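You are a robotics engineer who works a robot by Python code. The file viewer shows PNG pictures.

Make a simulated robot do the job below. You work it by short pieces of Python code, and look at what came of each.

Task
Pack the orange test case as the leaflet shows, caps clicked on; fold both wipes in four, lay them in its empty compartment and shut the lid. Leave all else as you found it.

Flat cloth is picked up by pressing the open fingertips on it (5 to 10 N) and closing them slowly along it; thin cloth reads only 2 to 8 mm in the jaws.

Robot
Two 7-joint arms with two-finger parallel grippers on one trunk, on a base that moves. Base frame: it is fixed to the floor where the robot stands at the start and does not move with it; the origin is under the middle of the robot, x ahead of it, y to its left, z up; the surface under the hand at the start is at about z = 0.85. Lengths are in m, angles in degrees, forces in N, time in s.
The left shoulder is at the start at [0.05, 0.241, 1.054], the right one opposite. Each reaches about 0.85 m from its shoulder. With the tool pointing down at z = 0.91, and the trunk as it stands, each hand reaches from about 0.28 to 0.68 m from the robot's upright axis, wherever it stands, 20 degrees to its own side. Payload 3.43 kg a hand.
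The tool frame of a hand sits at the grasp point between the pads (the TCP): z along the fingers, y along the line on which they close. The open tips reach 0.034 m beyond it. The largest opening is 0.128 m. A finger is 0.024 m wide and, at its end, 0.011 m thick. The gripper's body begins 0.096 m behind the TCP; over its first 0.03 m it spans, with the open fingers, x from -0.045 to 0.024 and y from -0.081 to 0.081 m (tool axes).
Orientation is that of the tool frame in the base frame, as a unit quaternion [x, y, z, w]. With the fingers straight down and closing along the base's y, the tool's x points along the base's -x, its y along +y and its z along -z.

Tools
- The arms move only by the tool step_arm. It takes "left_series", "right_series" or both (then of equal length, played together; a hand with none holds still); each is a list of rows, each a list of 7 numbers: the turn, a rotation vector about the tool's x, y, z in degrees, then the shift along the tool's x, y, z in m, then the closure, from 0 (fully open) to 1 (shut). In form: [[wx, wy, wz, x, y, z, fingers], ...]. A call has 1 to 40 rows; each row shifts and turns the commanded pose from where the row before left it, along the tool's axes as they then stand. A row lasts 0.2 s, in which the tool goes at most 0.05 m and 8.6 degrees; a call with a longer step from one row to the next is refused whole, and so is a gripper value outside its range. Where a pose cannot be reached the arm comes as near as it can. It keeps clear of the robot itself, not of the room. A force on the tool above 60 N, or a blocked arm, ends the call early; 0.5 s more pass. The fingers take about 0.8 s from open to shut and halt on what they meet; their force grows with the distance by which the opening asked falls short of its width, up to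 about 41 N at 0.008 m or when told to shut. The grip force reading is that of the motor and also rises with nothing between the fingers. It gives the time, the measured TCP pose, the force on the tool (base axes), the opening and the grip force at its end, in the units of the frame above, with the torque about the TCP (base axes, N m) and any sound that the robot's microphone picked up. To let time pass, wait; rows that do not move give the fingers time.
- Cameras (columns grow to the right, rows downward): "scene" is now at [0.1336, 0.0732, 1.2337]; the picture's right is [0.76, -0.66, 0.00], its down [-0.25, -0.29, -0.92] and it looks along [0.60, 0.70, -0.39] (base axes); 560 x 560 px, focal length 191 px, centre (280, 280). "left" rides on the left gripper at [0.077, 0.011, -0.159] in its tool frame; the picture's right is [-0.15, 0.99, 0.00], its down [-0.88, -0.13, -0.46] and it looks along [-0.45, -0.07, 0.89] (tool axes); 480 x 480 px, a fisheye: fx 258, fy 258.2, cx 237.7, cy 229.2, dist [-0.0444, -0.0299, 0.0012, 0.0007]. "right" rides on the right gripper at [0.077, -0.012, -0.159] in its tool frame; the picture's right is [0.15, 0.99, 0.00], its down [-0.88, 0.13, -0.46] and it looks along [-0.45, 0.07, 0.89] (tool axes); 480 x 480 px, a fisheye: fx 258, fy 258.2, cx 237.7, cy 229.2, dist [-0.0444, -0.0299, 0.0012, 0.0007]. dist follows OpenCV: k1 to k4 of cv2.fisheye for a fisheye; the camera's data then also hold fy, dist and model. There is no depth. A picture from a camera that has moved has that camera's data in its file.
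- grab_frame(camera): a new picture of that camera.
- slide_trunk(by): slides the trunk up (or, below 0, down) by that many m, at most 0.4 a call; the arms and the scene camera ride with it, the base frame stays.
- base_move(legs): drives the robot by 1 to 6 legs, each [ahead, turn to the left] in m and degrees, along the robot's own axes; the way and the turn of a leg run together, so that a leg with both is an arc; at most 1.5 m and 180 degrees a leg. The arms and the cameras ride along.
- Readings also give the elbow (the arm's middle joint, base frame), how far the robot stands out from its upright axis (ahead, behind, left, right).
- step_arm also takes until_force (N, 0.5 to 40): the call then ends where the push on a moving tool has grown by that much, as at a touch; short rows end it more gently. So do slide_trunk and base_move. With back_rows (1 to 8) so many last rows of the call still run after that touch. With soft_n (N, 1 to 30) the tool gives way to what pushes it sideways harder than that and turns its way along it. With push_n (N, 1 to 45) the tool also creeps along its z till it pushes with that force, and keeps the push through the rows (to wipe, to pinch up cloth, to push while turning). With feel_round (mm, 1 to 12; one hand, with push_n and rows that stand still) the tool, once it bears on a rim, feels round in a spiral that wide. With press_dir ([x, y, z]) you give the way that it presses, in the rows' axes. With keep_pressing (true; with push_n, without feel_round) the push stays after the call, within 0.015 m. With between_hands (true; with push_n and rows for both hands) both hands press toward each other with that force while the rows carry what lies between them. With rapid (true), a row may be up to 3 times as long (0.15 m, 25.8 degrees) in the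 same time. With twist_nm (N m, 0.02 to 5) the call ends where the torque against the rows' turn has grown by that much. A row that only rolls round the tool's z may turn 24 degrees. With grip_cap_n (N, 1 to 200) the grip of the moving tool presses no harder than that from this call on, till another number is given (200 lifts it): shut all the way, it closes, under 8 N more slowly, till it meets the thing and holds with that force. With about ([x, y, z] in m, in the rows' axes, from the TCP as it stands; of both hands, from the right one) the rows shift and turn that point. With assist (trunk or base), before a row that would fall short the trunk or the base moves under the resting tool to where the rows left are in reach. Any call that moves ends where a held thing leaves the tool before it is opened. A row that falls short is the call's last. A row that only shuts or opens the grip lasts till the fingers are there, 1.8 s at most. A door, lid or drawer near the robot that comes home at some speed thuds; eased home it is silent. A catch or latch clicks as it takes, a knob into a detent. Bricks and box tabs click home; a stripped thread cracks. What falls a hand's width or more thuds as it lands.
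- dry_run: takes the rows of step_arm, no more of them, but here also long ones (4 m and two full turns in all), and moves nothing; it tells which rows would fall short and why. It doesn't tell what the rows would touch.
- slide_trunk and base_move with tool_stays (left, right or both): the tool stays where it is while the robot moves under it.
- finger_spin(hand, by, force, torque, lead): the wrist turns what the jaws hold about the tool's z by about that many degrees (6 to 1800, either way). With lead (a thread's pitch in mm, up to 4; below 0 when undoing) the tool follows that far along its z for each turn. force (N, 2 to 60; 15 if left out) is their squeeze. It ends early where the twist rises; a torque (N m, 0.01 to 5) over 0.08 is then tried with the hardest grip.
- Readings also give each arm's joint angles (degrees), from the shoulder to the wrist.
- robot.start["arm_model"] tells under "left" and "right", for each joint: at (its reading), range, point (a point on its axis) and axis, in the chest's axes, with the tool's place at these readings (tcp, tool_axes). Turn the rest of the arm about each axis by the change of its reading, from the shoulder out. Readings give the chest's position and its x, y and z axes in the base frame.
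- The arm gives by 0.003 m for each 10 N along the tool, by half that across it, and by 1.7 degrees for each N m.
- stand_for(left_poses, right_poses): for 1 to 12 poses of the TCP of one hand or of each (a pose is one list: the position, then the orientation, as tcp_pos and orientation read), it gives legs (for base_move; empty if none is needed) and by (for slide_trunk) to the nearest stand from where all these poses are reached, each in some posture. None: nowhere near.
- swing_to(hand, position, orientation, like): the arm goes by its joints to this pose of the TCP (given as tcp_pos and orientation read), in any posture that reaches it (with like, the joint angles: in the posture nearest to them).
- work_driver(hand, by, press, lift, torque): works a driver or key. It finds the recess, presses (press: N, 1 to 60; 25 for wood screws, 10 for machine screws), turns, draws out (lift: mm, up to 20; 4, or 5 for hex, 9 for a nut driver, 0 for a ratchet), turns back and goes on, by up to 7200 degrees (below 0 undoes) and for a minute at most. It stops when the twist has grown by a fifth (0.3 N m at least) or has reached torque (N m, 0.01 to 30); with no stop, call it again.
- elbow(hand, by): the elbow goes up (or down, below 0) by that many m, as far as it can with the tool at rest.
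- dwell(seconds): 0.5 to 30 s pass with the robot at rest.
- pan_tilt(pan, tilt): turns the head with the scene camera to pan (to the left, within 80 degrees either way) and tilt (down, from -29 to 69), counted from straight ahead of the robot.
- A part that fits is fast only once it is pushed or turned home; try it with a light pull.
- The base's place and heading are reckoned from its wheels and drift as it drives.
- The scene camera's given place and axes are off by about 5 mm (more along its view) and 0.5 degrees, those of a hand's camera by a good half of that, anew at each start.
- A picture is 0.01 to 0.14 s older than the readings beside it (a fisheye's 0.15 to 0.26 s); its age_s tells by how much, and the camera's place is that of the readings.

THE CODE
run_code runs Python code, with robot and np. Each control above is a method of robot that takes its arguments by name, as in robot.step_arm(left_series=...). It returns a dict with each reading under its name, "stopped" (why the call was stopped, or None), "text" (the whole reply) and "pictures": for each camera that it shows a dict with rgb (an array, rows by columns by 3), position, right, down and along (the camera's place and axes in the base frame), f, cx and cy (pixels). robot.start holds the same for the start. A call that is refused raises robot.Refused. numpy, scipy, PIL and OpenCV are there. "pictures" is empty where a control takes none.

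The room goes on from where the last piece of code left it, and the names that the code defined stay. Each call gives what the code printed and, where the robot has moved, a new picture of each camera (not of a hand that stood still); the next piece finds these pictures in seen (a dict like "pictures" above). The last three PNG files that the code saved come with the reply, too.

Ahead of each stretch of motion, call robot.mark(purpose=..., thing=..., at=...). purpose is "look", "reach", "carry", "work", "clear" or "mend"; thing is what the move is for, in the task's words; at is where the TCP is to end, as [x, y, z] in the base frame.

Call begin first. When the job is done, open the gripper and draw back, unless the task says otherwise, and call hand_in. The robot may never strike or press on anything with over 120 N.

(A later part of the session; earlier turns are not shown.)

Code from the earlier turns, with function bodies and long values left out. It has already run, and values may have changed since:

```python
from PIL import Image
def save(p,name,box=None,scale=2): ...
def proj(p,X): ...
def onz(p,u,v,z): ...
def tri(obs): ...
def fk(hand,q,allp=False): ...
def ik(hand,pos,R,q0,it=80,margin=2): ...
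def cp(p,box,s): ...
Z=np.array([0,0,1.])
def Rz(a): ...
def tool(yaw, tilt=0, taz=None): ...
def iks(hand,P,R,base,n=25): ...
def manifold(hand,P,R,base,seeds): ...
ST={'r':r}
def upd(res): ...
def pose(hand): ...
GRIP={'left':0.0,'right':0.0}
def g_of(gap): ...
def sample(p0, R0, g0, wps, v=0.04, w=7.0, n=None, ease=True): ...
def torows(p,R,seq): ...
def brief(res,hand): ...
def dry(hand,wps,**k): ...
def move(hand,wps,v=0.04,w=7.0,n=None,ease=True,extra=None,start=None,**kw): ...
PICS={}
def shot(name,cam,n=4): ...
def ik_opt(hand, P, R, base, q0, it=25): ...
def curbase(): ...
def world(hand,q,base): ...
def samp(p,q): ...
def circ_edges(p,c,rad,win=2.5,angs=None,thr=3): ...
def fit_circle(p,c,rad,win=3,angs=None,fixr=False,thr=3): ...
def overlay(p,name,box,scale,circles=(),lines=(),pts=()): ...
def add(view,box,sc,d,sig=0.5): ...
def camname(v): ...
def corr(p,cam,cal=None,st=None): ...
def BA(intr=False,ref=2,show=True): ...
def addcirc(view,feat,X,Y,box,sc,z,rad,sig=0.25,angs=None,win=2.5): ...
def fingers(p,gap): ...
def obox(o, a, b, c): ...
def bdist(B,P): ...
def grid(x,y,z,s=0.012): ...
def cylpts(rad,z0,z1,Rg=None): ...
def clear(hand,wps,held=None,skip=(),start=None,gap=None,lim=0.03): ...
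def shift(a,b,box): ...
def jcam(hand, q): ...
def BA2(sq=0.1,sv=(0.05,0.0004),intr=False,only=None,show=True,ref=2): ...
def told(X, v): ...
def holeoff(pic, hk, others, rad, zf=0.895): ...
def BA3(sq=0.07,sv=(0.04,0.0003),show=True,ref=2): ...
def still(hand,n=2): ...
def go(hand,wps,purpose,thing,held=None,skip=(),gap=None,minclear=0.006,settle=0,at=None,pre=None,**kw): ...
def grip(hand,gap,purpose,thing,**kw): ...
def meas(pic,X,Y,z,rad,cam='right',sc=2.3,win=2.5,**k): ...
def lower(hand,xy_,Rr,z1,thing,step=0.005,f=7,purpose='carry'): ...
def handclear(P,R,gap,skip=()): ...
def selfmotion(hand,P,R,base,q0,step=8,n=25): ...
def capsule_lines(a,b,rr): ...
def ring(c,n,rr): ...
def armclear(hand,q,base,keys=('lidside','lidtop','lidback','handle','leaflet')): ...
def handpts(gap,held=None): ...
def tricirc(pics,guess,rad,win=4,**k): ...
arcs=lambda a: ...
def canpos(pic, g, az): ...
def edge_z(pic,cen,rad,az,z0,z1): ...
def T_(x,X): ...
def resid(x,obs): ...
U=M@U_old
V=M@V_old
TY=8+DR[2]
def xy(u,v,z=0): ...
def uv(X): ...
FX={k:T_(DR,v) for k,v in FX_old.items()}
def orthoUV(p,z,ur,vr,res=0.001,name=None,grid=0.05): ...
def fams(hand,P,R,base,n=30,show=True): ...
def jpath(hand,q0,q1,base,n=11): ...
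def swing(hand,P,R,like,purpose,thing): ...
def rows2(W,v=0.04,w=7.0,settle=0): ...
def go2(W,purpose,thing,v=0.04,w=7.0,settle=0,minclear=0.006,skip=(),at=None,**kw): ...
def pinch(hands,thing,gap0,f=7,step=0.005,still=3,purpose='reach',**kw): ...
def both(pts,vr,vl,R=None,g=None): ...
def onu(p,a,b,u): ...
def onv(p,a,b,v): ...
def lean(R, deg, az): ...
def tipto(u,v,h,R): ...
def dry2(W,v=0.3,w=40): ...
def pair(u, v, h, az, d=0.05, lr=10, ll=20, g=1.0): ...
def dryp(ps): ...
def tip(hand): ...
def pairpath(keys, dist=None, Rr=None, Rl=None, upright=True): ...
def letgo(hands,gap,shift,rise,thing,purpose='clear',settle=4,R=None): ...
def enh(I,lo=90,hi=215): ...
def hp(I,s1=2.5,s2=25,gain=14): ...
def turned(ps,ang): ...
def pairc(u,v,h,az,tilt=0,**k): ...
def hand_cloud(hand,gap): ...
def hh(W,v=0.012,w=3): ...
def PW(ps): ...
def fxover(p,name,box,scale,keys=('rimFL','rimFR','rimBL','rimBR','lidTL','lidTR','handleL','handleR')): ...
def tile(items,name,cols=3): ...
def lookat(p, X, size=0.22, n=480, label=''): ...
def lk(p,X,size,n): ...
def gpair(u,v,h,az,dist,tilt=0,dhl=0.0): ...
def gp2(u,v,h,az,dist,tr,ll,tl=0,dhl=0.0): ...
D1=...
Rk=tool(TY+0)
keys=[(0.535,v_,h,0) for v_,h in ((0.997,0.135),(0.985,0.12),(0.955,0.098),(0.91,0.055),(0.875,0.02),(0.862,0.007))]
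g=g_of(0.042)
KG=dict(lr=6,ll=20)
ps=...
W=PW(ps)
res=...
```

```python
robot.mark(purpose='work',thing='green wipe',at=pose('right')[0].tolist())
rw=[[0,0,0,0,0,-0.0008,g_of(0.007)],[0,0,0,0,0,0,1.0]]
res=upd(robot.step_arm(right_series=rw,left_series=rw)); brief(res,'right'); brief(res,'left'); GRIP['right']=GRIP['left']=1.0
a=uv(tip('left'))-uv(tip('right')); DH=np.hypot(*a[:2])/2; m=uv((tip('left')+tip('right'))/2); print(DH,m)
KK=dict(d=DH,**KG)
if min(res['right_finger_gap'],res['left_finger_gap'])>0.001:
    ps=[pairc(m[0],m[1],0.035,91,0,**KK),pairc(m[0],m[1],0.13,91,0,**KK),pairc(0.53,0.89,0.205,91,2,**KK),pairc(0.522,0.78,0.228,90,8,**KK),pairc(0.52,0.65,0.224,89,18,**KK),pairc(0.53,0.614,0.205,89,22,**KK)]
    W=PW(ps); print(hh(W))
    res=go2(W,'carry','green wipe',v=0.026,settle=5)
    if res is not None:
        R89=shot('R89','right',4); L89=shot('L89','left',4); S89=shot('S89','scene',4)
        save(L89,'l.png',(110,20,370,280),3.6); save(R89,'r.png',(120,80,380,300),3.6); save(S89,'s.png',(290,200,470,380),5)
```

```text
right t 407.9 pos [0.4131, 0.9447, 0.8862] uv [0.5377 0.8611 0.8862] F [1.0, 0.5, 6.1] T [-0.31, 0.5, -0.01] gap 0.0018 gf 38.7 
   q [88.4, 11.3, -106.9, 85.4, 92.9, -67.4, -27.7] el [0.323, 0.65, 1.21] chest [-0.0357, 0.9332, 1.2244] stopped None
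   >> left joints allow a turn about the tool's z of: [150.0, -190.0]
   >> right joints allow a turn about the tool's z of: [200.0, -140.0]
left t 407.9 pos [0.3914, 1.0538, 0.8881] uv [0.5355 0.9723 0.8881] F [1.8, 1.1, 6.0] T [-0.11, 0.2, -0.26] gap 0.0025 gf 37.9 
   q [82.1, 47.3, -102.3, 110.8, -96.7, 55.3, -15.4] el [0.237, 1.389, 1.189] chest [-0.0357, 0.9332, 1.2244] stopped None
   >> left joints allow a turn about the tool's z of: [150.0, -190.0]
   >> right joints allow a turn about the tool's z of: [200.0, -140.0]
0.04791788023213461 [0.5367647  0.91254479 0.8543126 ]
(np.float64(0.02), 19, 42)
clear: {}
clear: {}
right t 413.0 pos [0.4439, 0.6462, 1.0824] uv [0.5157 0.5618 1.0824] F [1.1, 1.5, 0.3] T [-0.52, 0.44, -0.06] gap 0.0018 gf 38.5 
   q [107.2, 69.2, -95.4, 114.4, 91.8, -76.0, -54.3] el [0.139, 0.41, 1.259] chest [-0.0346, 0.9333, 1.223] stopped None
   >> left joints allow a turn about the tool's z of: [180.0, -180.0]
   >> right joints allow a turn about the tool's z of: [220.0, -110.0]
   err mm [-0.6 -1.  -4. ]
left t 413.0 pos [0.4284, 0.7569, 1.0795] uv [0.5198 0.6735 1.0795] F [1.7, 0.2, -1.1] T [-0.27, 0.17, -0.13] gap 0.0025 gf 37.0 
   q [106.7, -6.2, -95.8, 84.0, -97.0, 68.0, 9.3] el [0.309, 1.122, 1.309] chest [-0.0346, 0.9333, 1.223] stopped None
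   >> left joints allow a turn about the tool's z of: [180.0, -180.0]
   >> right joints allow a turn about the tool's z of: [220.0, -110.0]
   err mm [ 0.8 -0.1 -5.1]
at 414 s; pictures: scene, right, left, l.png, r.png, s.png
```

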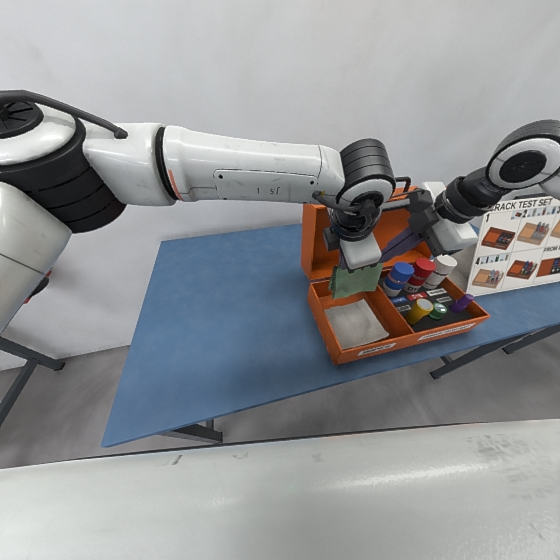

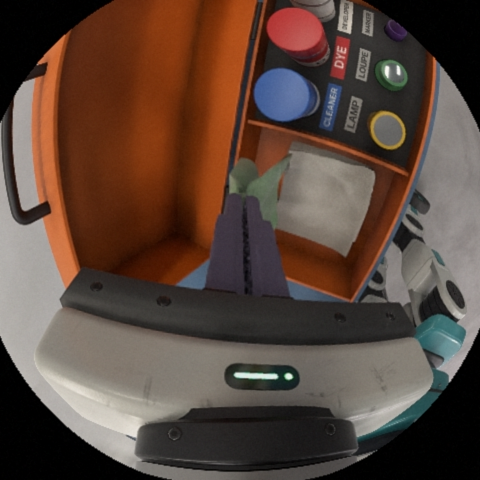

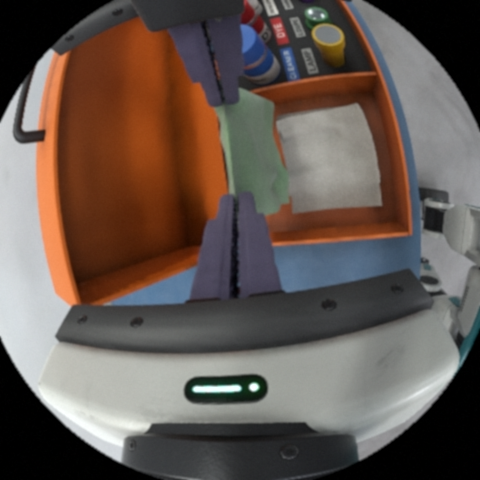

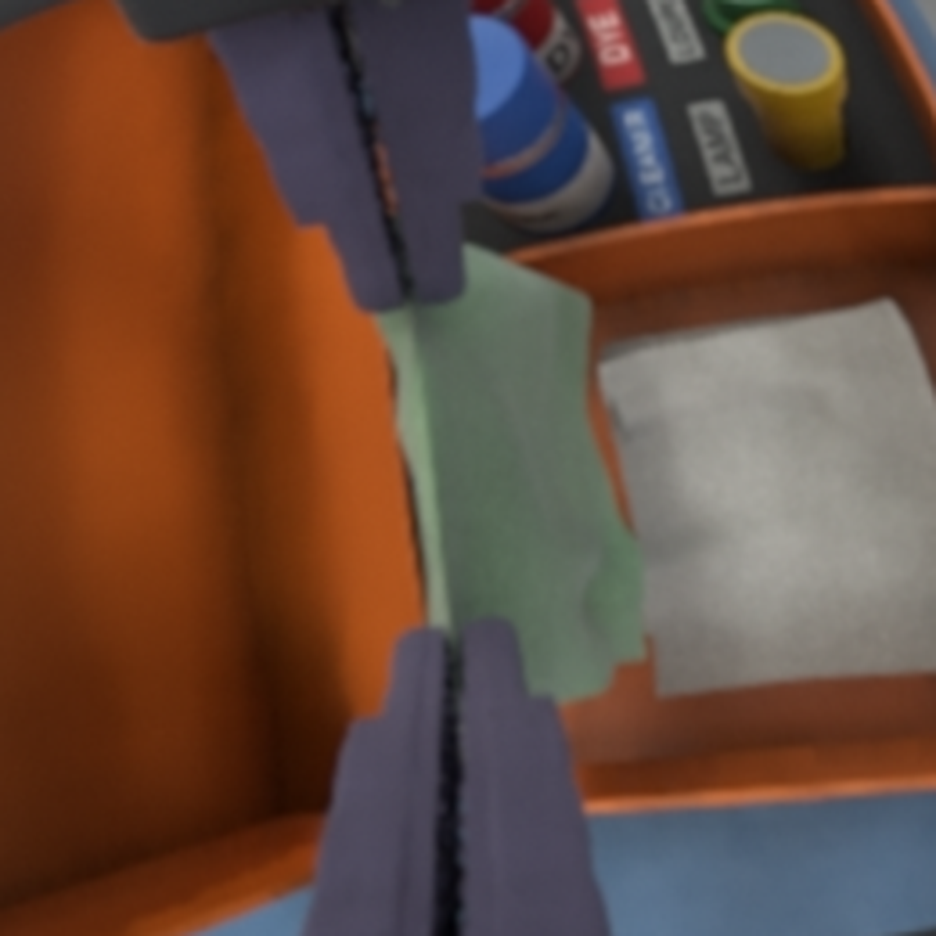

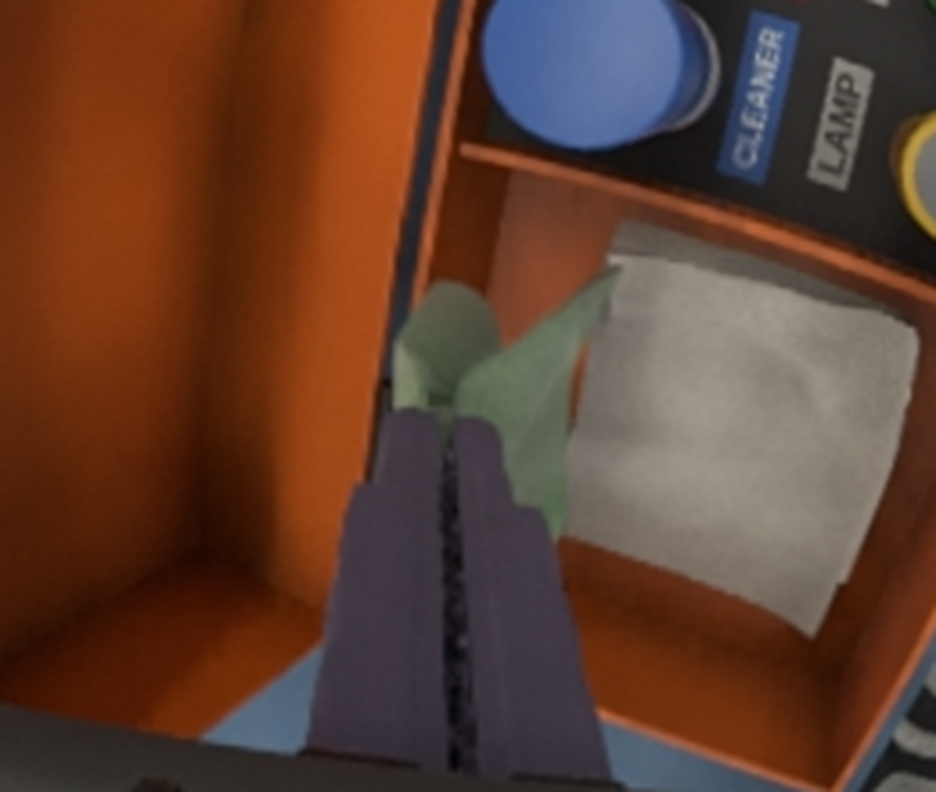

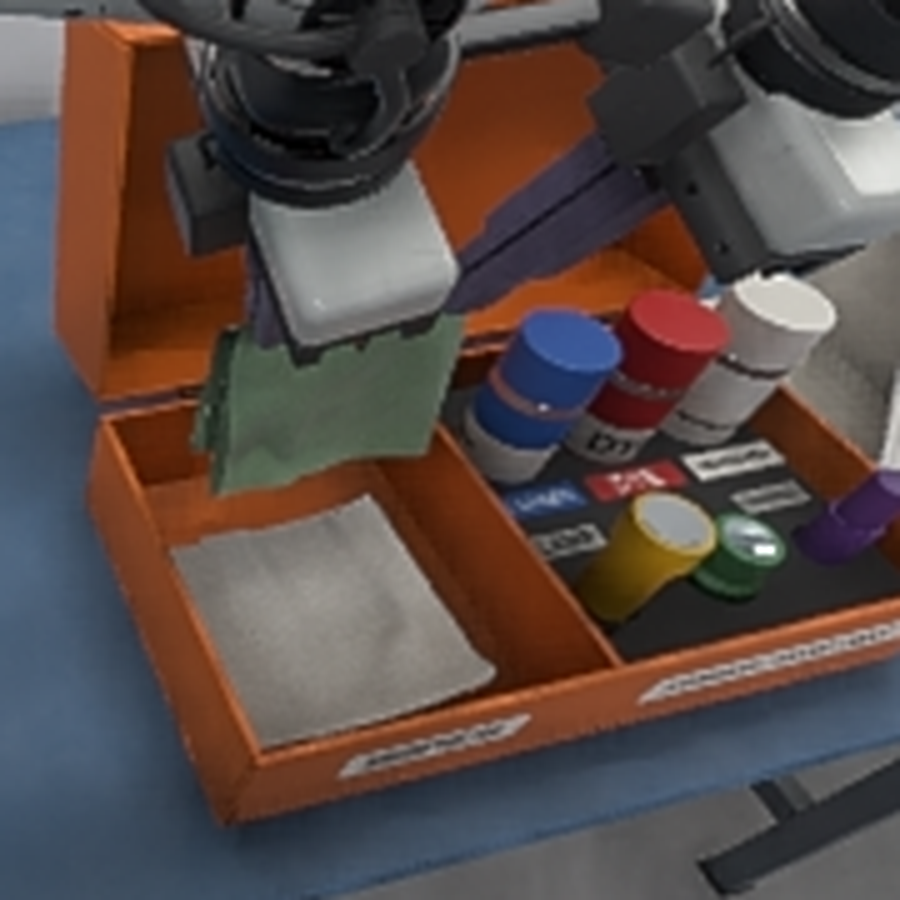

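```python
r=cp(corr(R89,'right'),(120,80),3.6); l=cp(corr(L89,'left'),(110,20),3.6); s=cp(corr(S89,'scene'),(290,200),5)
for k,o in {'lead tube':[r(622,265),l(592,298),s(428,455)],'lead open':[l(646,658),s(214,494)],'trail tube':[r(445,282),l(440,330)]}.items():
    X,e=tri(o); print(k,uv(X).round(3),e)
print(uv(tip('right')),uv(tip('left')))
```

```text
lead tube [0.514 0.54  0.93 ] [[1.1, 0.4], [-1.1, -0.3], [-0.2, 0.1]]
lead open [0.52  0.671 0.924] [[-1.3, 1.2], [0.6, 0.5]]
trail tube [0.561 0.551 0.964] [[2.6, 0.2], [-2.4, 0.6]]
[0.52830506 0.56514174 1.05101076] [0.53122475 0.66185323 1.0496753 ]
at 414 s; pictures: none, as the robot has not moved
```

```python
ps=[pairc(0.54,0.614,0.175,89,23,**KK),pairc(0.562,0.614,0.145,89,24,**KK),pairc(0.56,0.614,0.128,89,24,**KK),pairc(0.52,0.614,0.115,89,22,**KK),pairc(0.475,0.614,0.09,89,15,**KK),pairc(0.44,0.614,0.06,89,8,**KK),pairc(0.42,0.614,0.03,89,2,**KK)]
res=go2(PW(ps),'carry','green wipe',v=0.018,settle=3)
if res is not None:
    R90=shot('R90','right',4); L90=shot('L90','left',4)
    orthoUV(corr(L90,'left'),0.868,(0.35,0.60),(0.49,0.74),0.0003,'o.png'); orthoUV(corr(R90,'right'),0.868,(0.35,0.60),(0.49,0.74),0.0003,'o2.png')
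```

```text
clear: {}
clear: {'wallL': (0.028, 'finger', [0.42, 0.674, 0.912])}
right t 417.5 pos [0.3481, 0.6307, 0.9138] uv [0.4186 0.5634 0.9138] F [3.6, -0.1, -1.0] T [-0.06, 0.81, 0.0] gap 0.0018 gf 38.7 
   q [90.7, 71.8, -105.8, 118.1, 86.9, -71.1, -53.1] el [0.131, 0.404, 1.22] chest [-0.0346, 0.9334, 1.224] stopped None
   >> left joints allow a turn about the tool's z of: [190.0, -170.0]
   >> right joints allow a turn about the tool's z of: [220.0, -120.0]
   err mm [0.6 0.9 0. ]
left t 417.5 pos [0.3299, 0.7392, 0.9119] uv [0.4197 0.6734 0.9119] F [1.9, 0.7, -1.1] T [-0.31, 0.3, -0.31] gap 0.0025 gf 37.6 
   q [87.7, -8.6, -104.3, 86.8, -99.9, 57.3, 18.3] el [0.318, 1.109, 1.207] chest [-0.0346, 0.9334, 1.224] stopped None
   >> left joints allow a turn about the tool's z of: [190.0, -170.0]
   >> right joints allow a turn about the tool's z of: [220.0, -120.0]
   err mm [-0.1 -0.2 -0. ]
at 418 s; pictures: scene, right, left, o.png, o2.png
```

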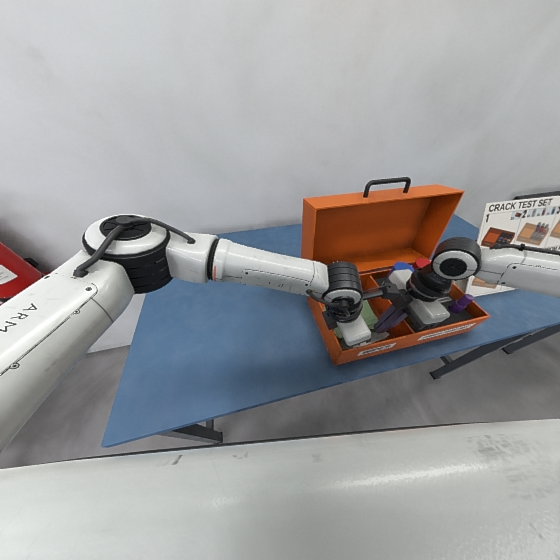

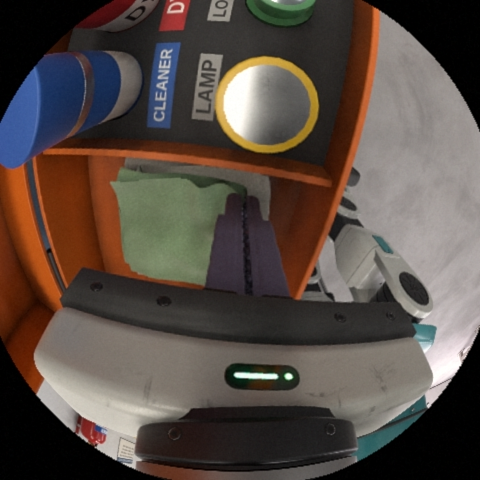

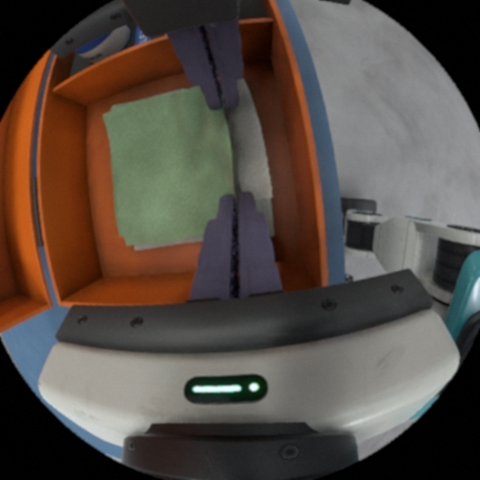

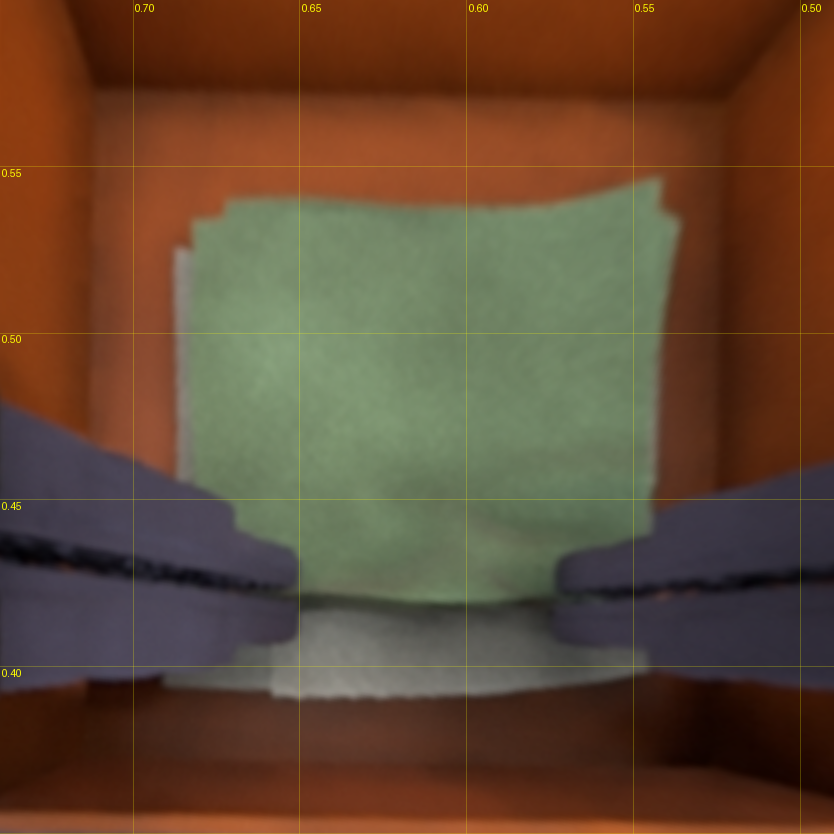

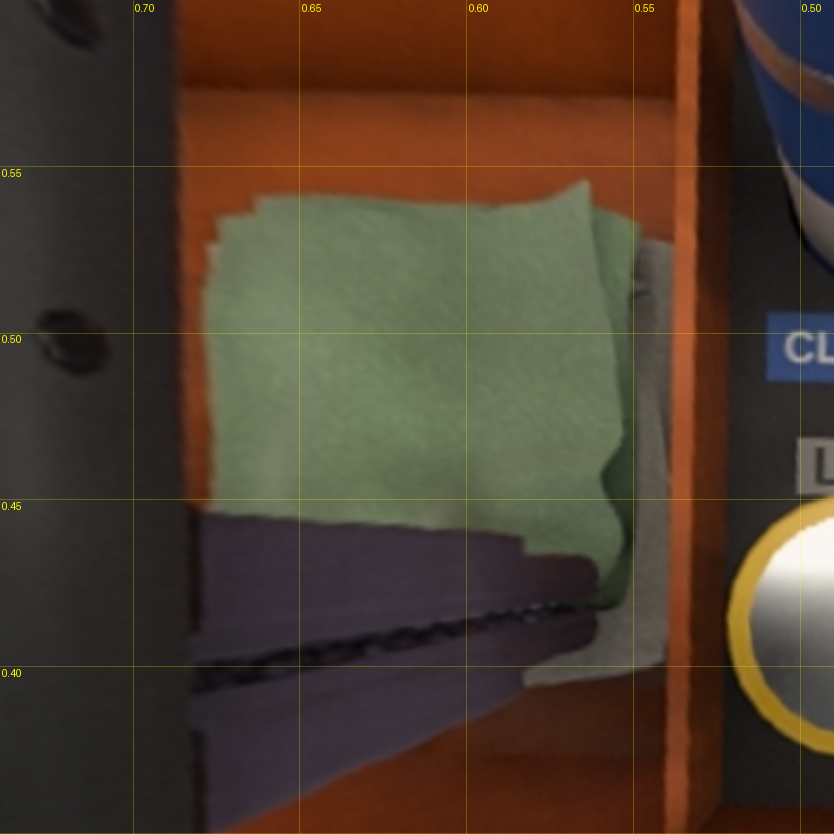

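```python
res=letgo(('left','right'),0.028,-U*0.005,{'right':Z*0.125+U*0.03-V*0.01,'left':Z*0.13+V*0.06+U*0.02},'green wipe')
R91=shot('R91','right',8); L91=shot('L91','left',8); S91=shot('S91','scene',8)
orthoUV(corr(L91,'left'),0.868,(0.35,0.60),(0.49,0.74),0.0003,'o.png'); orthoUV(corr(R91,'right'),0.868,(0.35,0.60),(0.49,0.74),0.0003,'o2.png'); save(R91,'r.png',None,2.2)
```

```text
Traceback (most recent call last):
  File "code174", line 2, in <module>
    res=letgo(('left','right'),0.028,-U*0.005,{'right':Z*0.125+U*0.03-V*0.01,'left':Z*0.13+V*0.06+U*0.02},'green wipe')
  File "code131", line 14, in letgo
    res=upd(robot.step_arm(**rows))
            ~~~~~~~~~~~~~~^^^^^^^^
Refused: row 8 steps farther than a row can; nothing moved
at 418 s; pictures: scene
```

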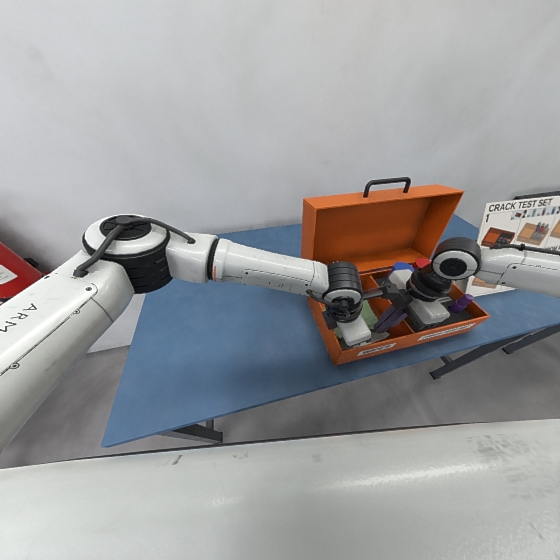

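```python
rows={}; g=g_of(0.028); sh=-U*0.005
for h,mv in (('right',U*0.03-V*0.01),('left',U*0.02+V*0.06)):
    p0,R_=pose(h)
    seq=[(p0+sh*t,R_,g_of(0.028*t)) for t in (0.5,1.0)]+[(p0+sh+Z*0.001,R_,g)]*2
    seq+=[(p0+sh+Z*z+mv*t,R_,g) for z,t in ((0.012,0),(0.04,0),(0.072,0.12),(0.10,0.45),(0.12,0.82),(0.128,1),(0.128,1),(0.128,1),(0.128,1),(0.128,1))]
    rows[h+'_series']=torows(p0,R_,seq)
    if h=='right': last=seq[-1][0]
robot.mark(purpose='clear',thing='green wipe',at=last.tolist())
res=upd(robot.step_arm(**rows)); GRIP['left']=GRIP['right']=g; brief(res,'right'); brief(res,'left')
R91=shot('R91','right',8); L91=shot('L91','left',8); S91=shot('S91','scene',8)
orthoUV(corr(L91,'left'),0.868,(0.35,0.60),(0.49,0.74),0.0003,'o.png'); orthoUV(corr(R91,'right'),0.868,(0.35,0.60),(0.49,0.74),0.0003,'o2.png'); save(R91,'r.png',None,2.2)
```

```text
right t 420.7 pos [0.3742, 0.6259, 1.0419] uv [0.4435 0.5541 1.0419] F [-1.2, -1.8, -3.2] T [0.27, -0.08, 0.0] gap 0.0281 gf 0.0 
   q [105.6, 69.7, -98.4, 113.0, 101.5, -88.3, -55.8] el [0.138, 0.408, 1.254] chest [-0.0346, 0.9333, 1.2234] stopped None
   >> left joints allow a turn about the tool's z of: [180.0, -160.0]
   >> right joints allow a turn about the tool's z of: [230.0, -110.0]
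left t 420.7 pos [0.3346, 0.8006, 1.0399] uv [0.4351 0.733  1.0399] F [1.0, 0.3, -1.0] T [-0.26, 0.16, -0.24] gap 0.0284 gf 0.1 
   q [100.0, 4.5, -92.6, 100.3, -87.9, 67.7, 16.0] el [0.3209, 1.179, 1.277] chest [-0.0346, 0.9333, 1.2234] stopped None
   >> left joints allow a turn about the tool's z of: [180.0, -160.0]
   >> right joints allow a turn about the tool's z of: [230.0, -110.0]
at 421 s; pictures: scene, right, left, o.png, o2.png, r.png
```

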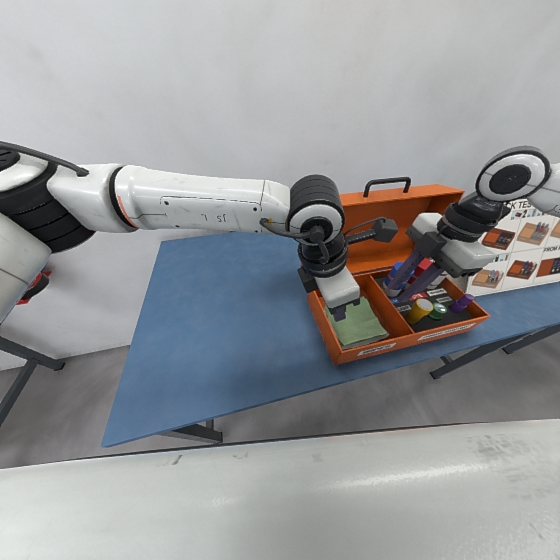

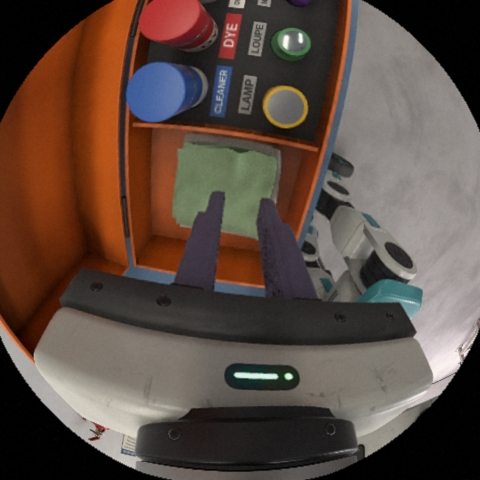

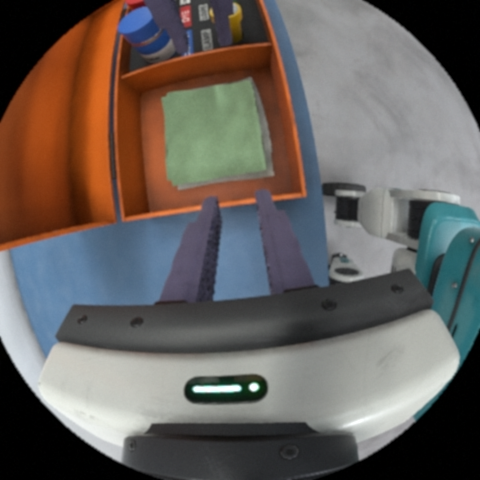

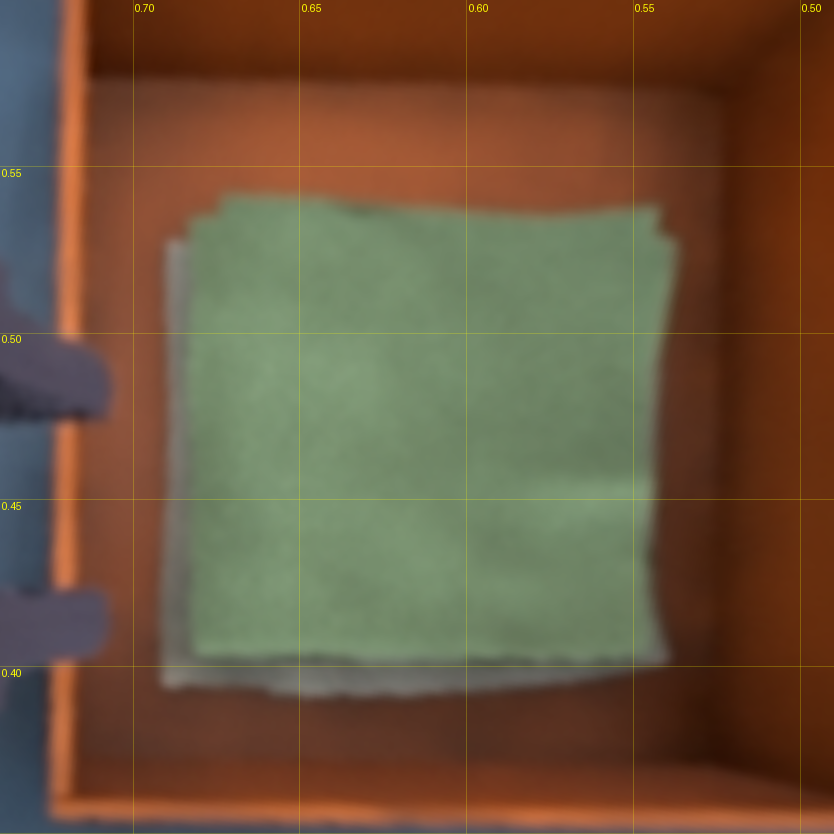

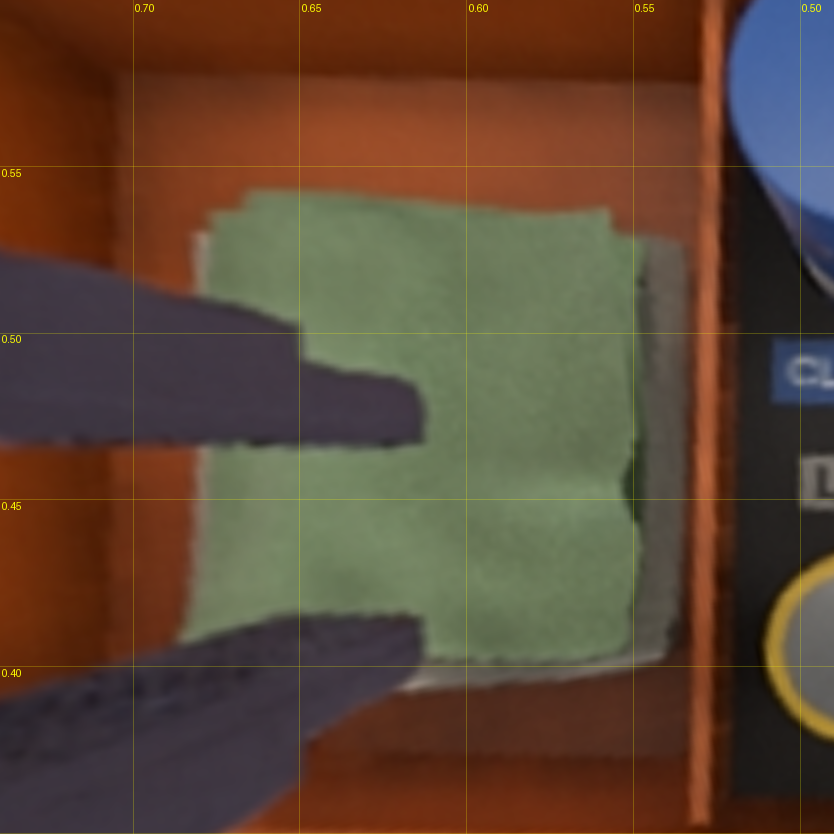

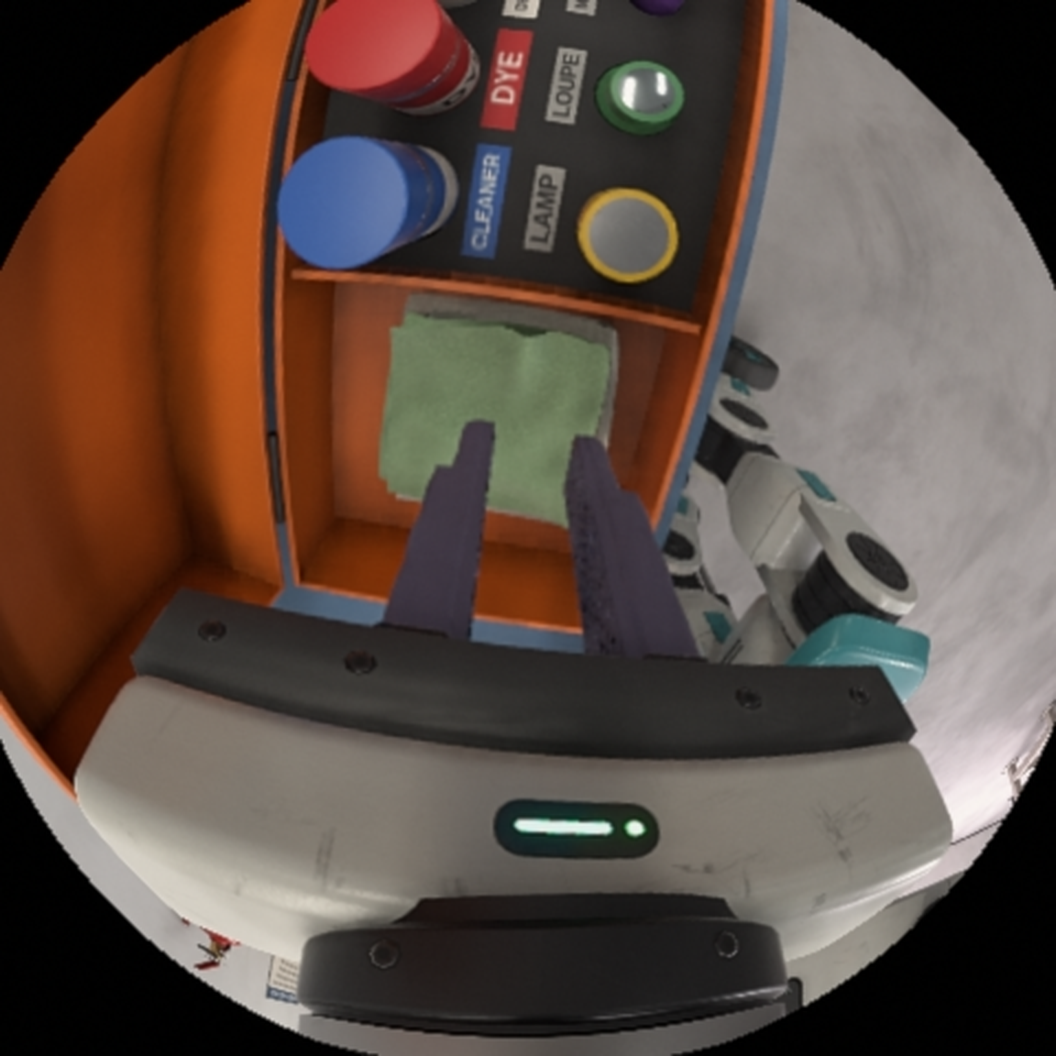

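```python
XH=xy(0.584,0.64,0.936)
names=(('R74','right'),('R75','right'),('R72','right'),('L72','left'),('L70','left'),('S75','scene'))
tile([lookat(corr(PICS[n],c),XH,0.12,420,n) for n,c in names],'h1.png',3)
XB=xy(0.67,0.505,1.165)
names2=(('R89','right'),('L89','left'),('S75','scene'),('L80','left'),('S54','scene'),('L54','left'))
tile([lookat(corr(PICS[n],c),XB,0.17,420,n) for n,c in names2],'h2.png',3)
```

```text
at 421 s; pictures: h1.png, h2.png
```

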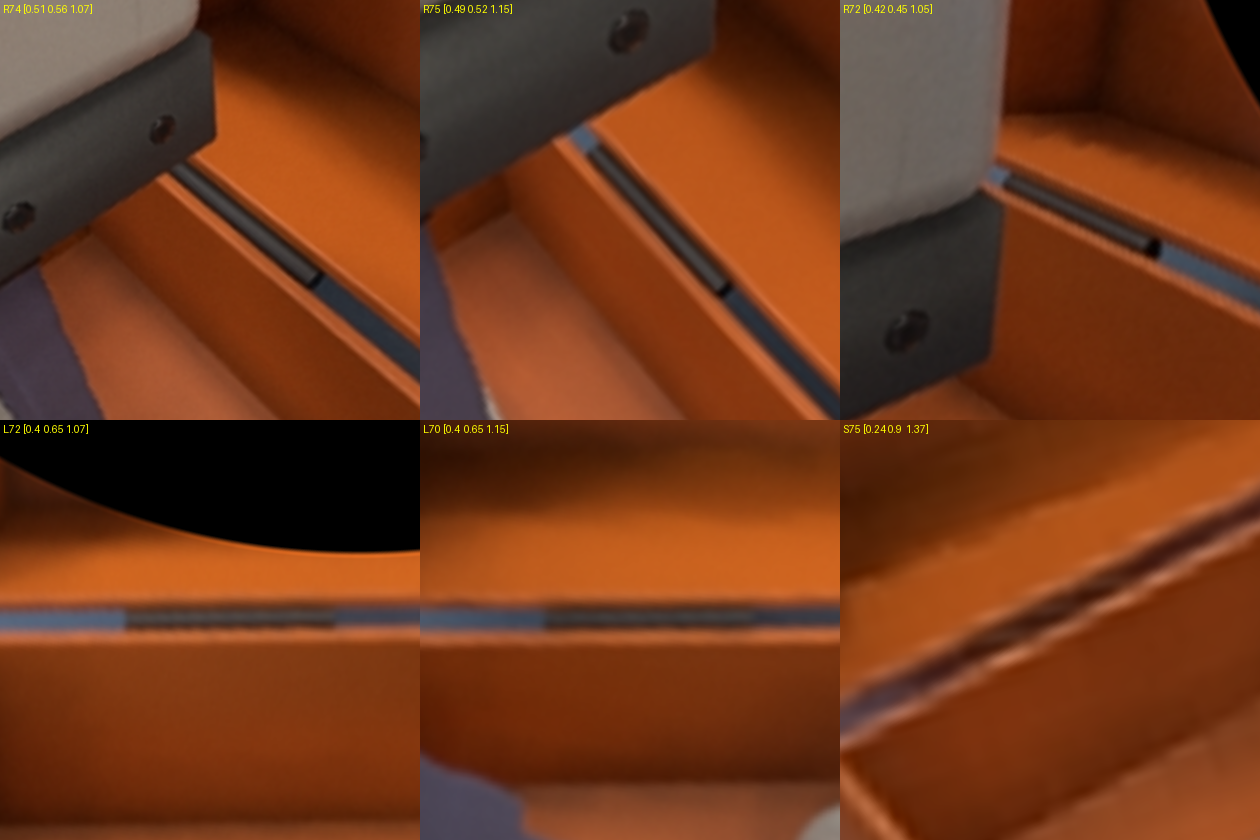

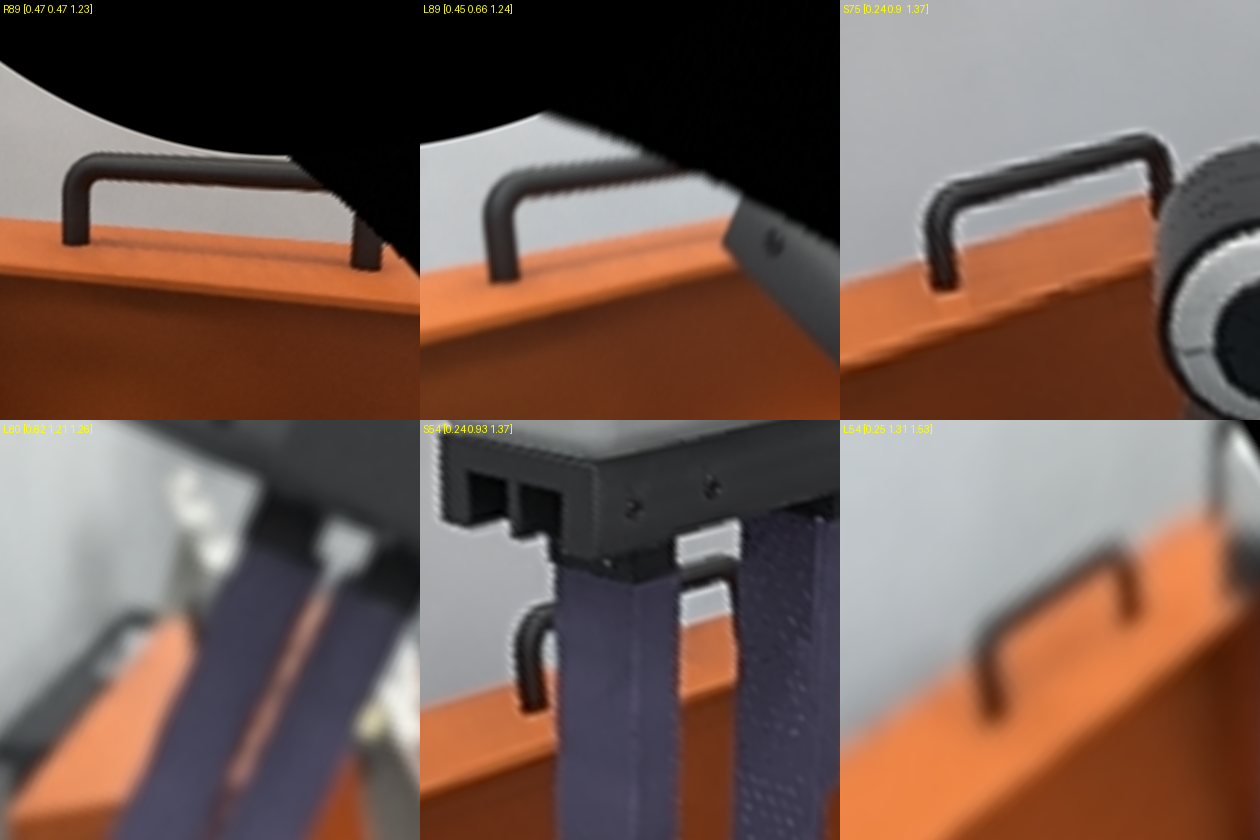

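```python
S=shot('S92','scene'); Rr=shot('R92','right'); Ll=shot('L92','left')
tile([Image.fromarray(S['rgb']).resize((840,840),Image.LANCZOS)],'a.png',1)
tile([Image.fromarray(Rr['rgb']).resize((720,720),Image.LANCZOS),Image.fromarray(Ll['rgb']).resize((720,720),Image.LANCZOS)],'b.png',2)
its=[lookat(corr(PICS[n],c),xy(0.67,0.505,1.165),0.2,420,n) for n,c in [('S92','scene'),('R92','right'),('L92','left'),('S75','scene'),('R89','right'),('L89','left')]]
tile(its,'c.png',3)
print(FX)
print(ST['r']['text'])
```

```text
{'botFR': array([0.33743733, 0.35470759, 0.84945899]), 'capR': array([0.73317971, 0.41729713, 0.8824312 ]), 'hB': array([0.46742848, 0.55736858, 0.89860553]), 'hLa': array([0.36167533, 0.54065767, 0.89862766]), 'hLo': array([0.37320747, 0.46942931, 0.89856303]), 'hM': array([0.3848004 , 0.39823985, 0.89852334]), 'hR': array([0.47898844, 0.48614501, 0.89856429]), 'hW': array([0.49050948, 0.41491738, 0.89851214]), 'handleL': array([0.5896649 , 0.67220515, 1.14991905]), 'handleR': array([0.60676763, 0.55145519, 1.15146516]), 'lampTop': array([1.02589724, 0.0567689 , 0.95941978]), 'leafBL': array([0.45105047, 0.27916602, 0.854036  ]), 'leafBR': array([ 0.50245417, -0.13816542,  0.85381378]), 'leafBaseBL': array([0.64211863, 0.30302611, 0.85115754]), 'leafBaseBR': array([ 0.69461542, -0.11261613,  0.85208444]), 'leafTL': array([0.60005796, 0.2978325 , 1.11304612]), 'lidBTR': array([0.67955144, 0.40861148, 1.13909671]), 'lidTL': array([0.52891556, 0.81802781, 1.15213643]), 'lidTR': array([0.59412267, 0.39646966, 1.15173125]), 'loupeTop': array([0.92815507, 0.49337318, 0.92531959]), 'mirrorTop': array([0.79717575, 0.34405265, 0.95381318]), 'nozB': array([0.85652933, 0.11660214, 0.98665219]), 'nozR': array([0.84631158, 0.42213828, 0.98950611]), 'nozW': array([0.73597421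, 0.1768093 , 0.98748487]), 'rimBL': array([0.48400665, 0.81325439, 0.93279313]), 'rimBR': array([0.55278219, 0.38891326, 0.9328876 ]), 'rimFL': array([0.27063313, 0.77723444, 0.93283738]), 'rimFR': array([0.337995  , 0.35357181, 0.93288724]), 'tabFR': array([ 0.38384562, -0.17843549,  0.84544406])}
clock: 420.7
left_tcp_pos: [0.3346, 0.8006, 1.0399]
left_orientation: [0.749, -0.639, 0.144, 0.099]
left_ft_force: [1.0, 0.3, -1.0]
left_mean force: [1.0, 0.32, -0.95]
left_torque: [-0.26, 0.16, -0.24]
left_finger_gap: 0.0284
left_grip_force: 0.1
left_joint angles: [100.0, 4.5, -92.6, 100.3, -87.9, 67.7, 16.0]
left_elbow: [0.3209, 1.179, 1.277]
right_tcp_pos: [0.3742, 0.6259, 1.0419]
right_orientation: [0.759, -0.648, -0.03, -0.051]
right_ft_force: [-1.2, -1.8, -3.2]
right_mean force: [-1.15, -1.56, -3.12]
right_torque: [0.27, -0.08, 0.0]
right_finger_gap: 0.0281
right_grip_force: 0.0
right_joint angles: [105.6, 69.7, -98.4, 113.0, 101.5, -88.3, -55.8]
right_elbow: [0.138, 0.408, 1.254]
left joints allow a turn about the tool's z of: [180.0, -160.0]
right joints allow a turn about the tool's z of: [230.0, -110.0]
trunk travel left (down, up): [-0.395, 0.006]
robot x, y, heading: [-0.0349, 0.9307, -0.1]
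stands out: [0.48, 0.28, 0.3, 0.59]
chest position: [-0.0346, 0.9333, 1.2234]
chest axes: [[1.0, 0.0006, 0.0], [-0.0006, 1.0, 0.0], [0.0, 0.0, 1.0]]
head pan, tilt: [-4.1, 48.0]
at 421 s; pictures: a.png, b.png, c.png
```

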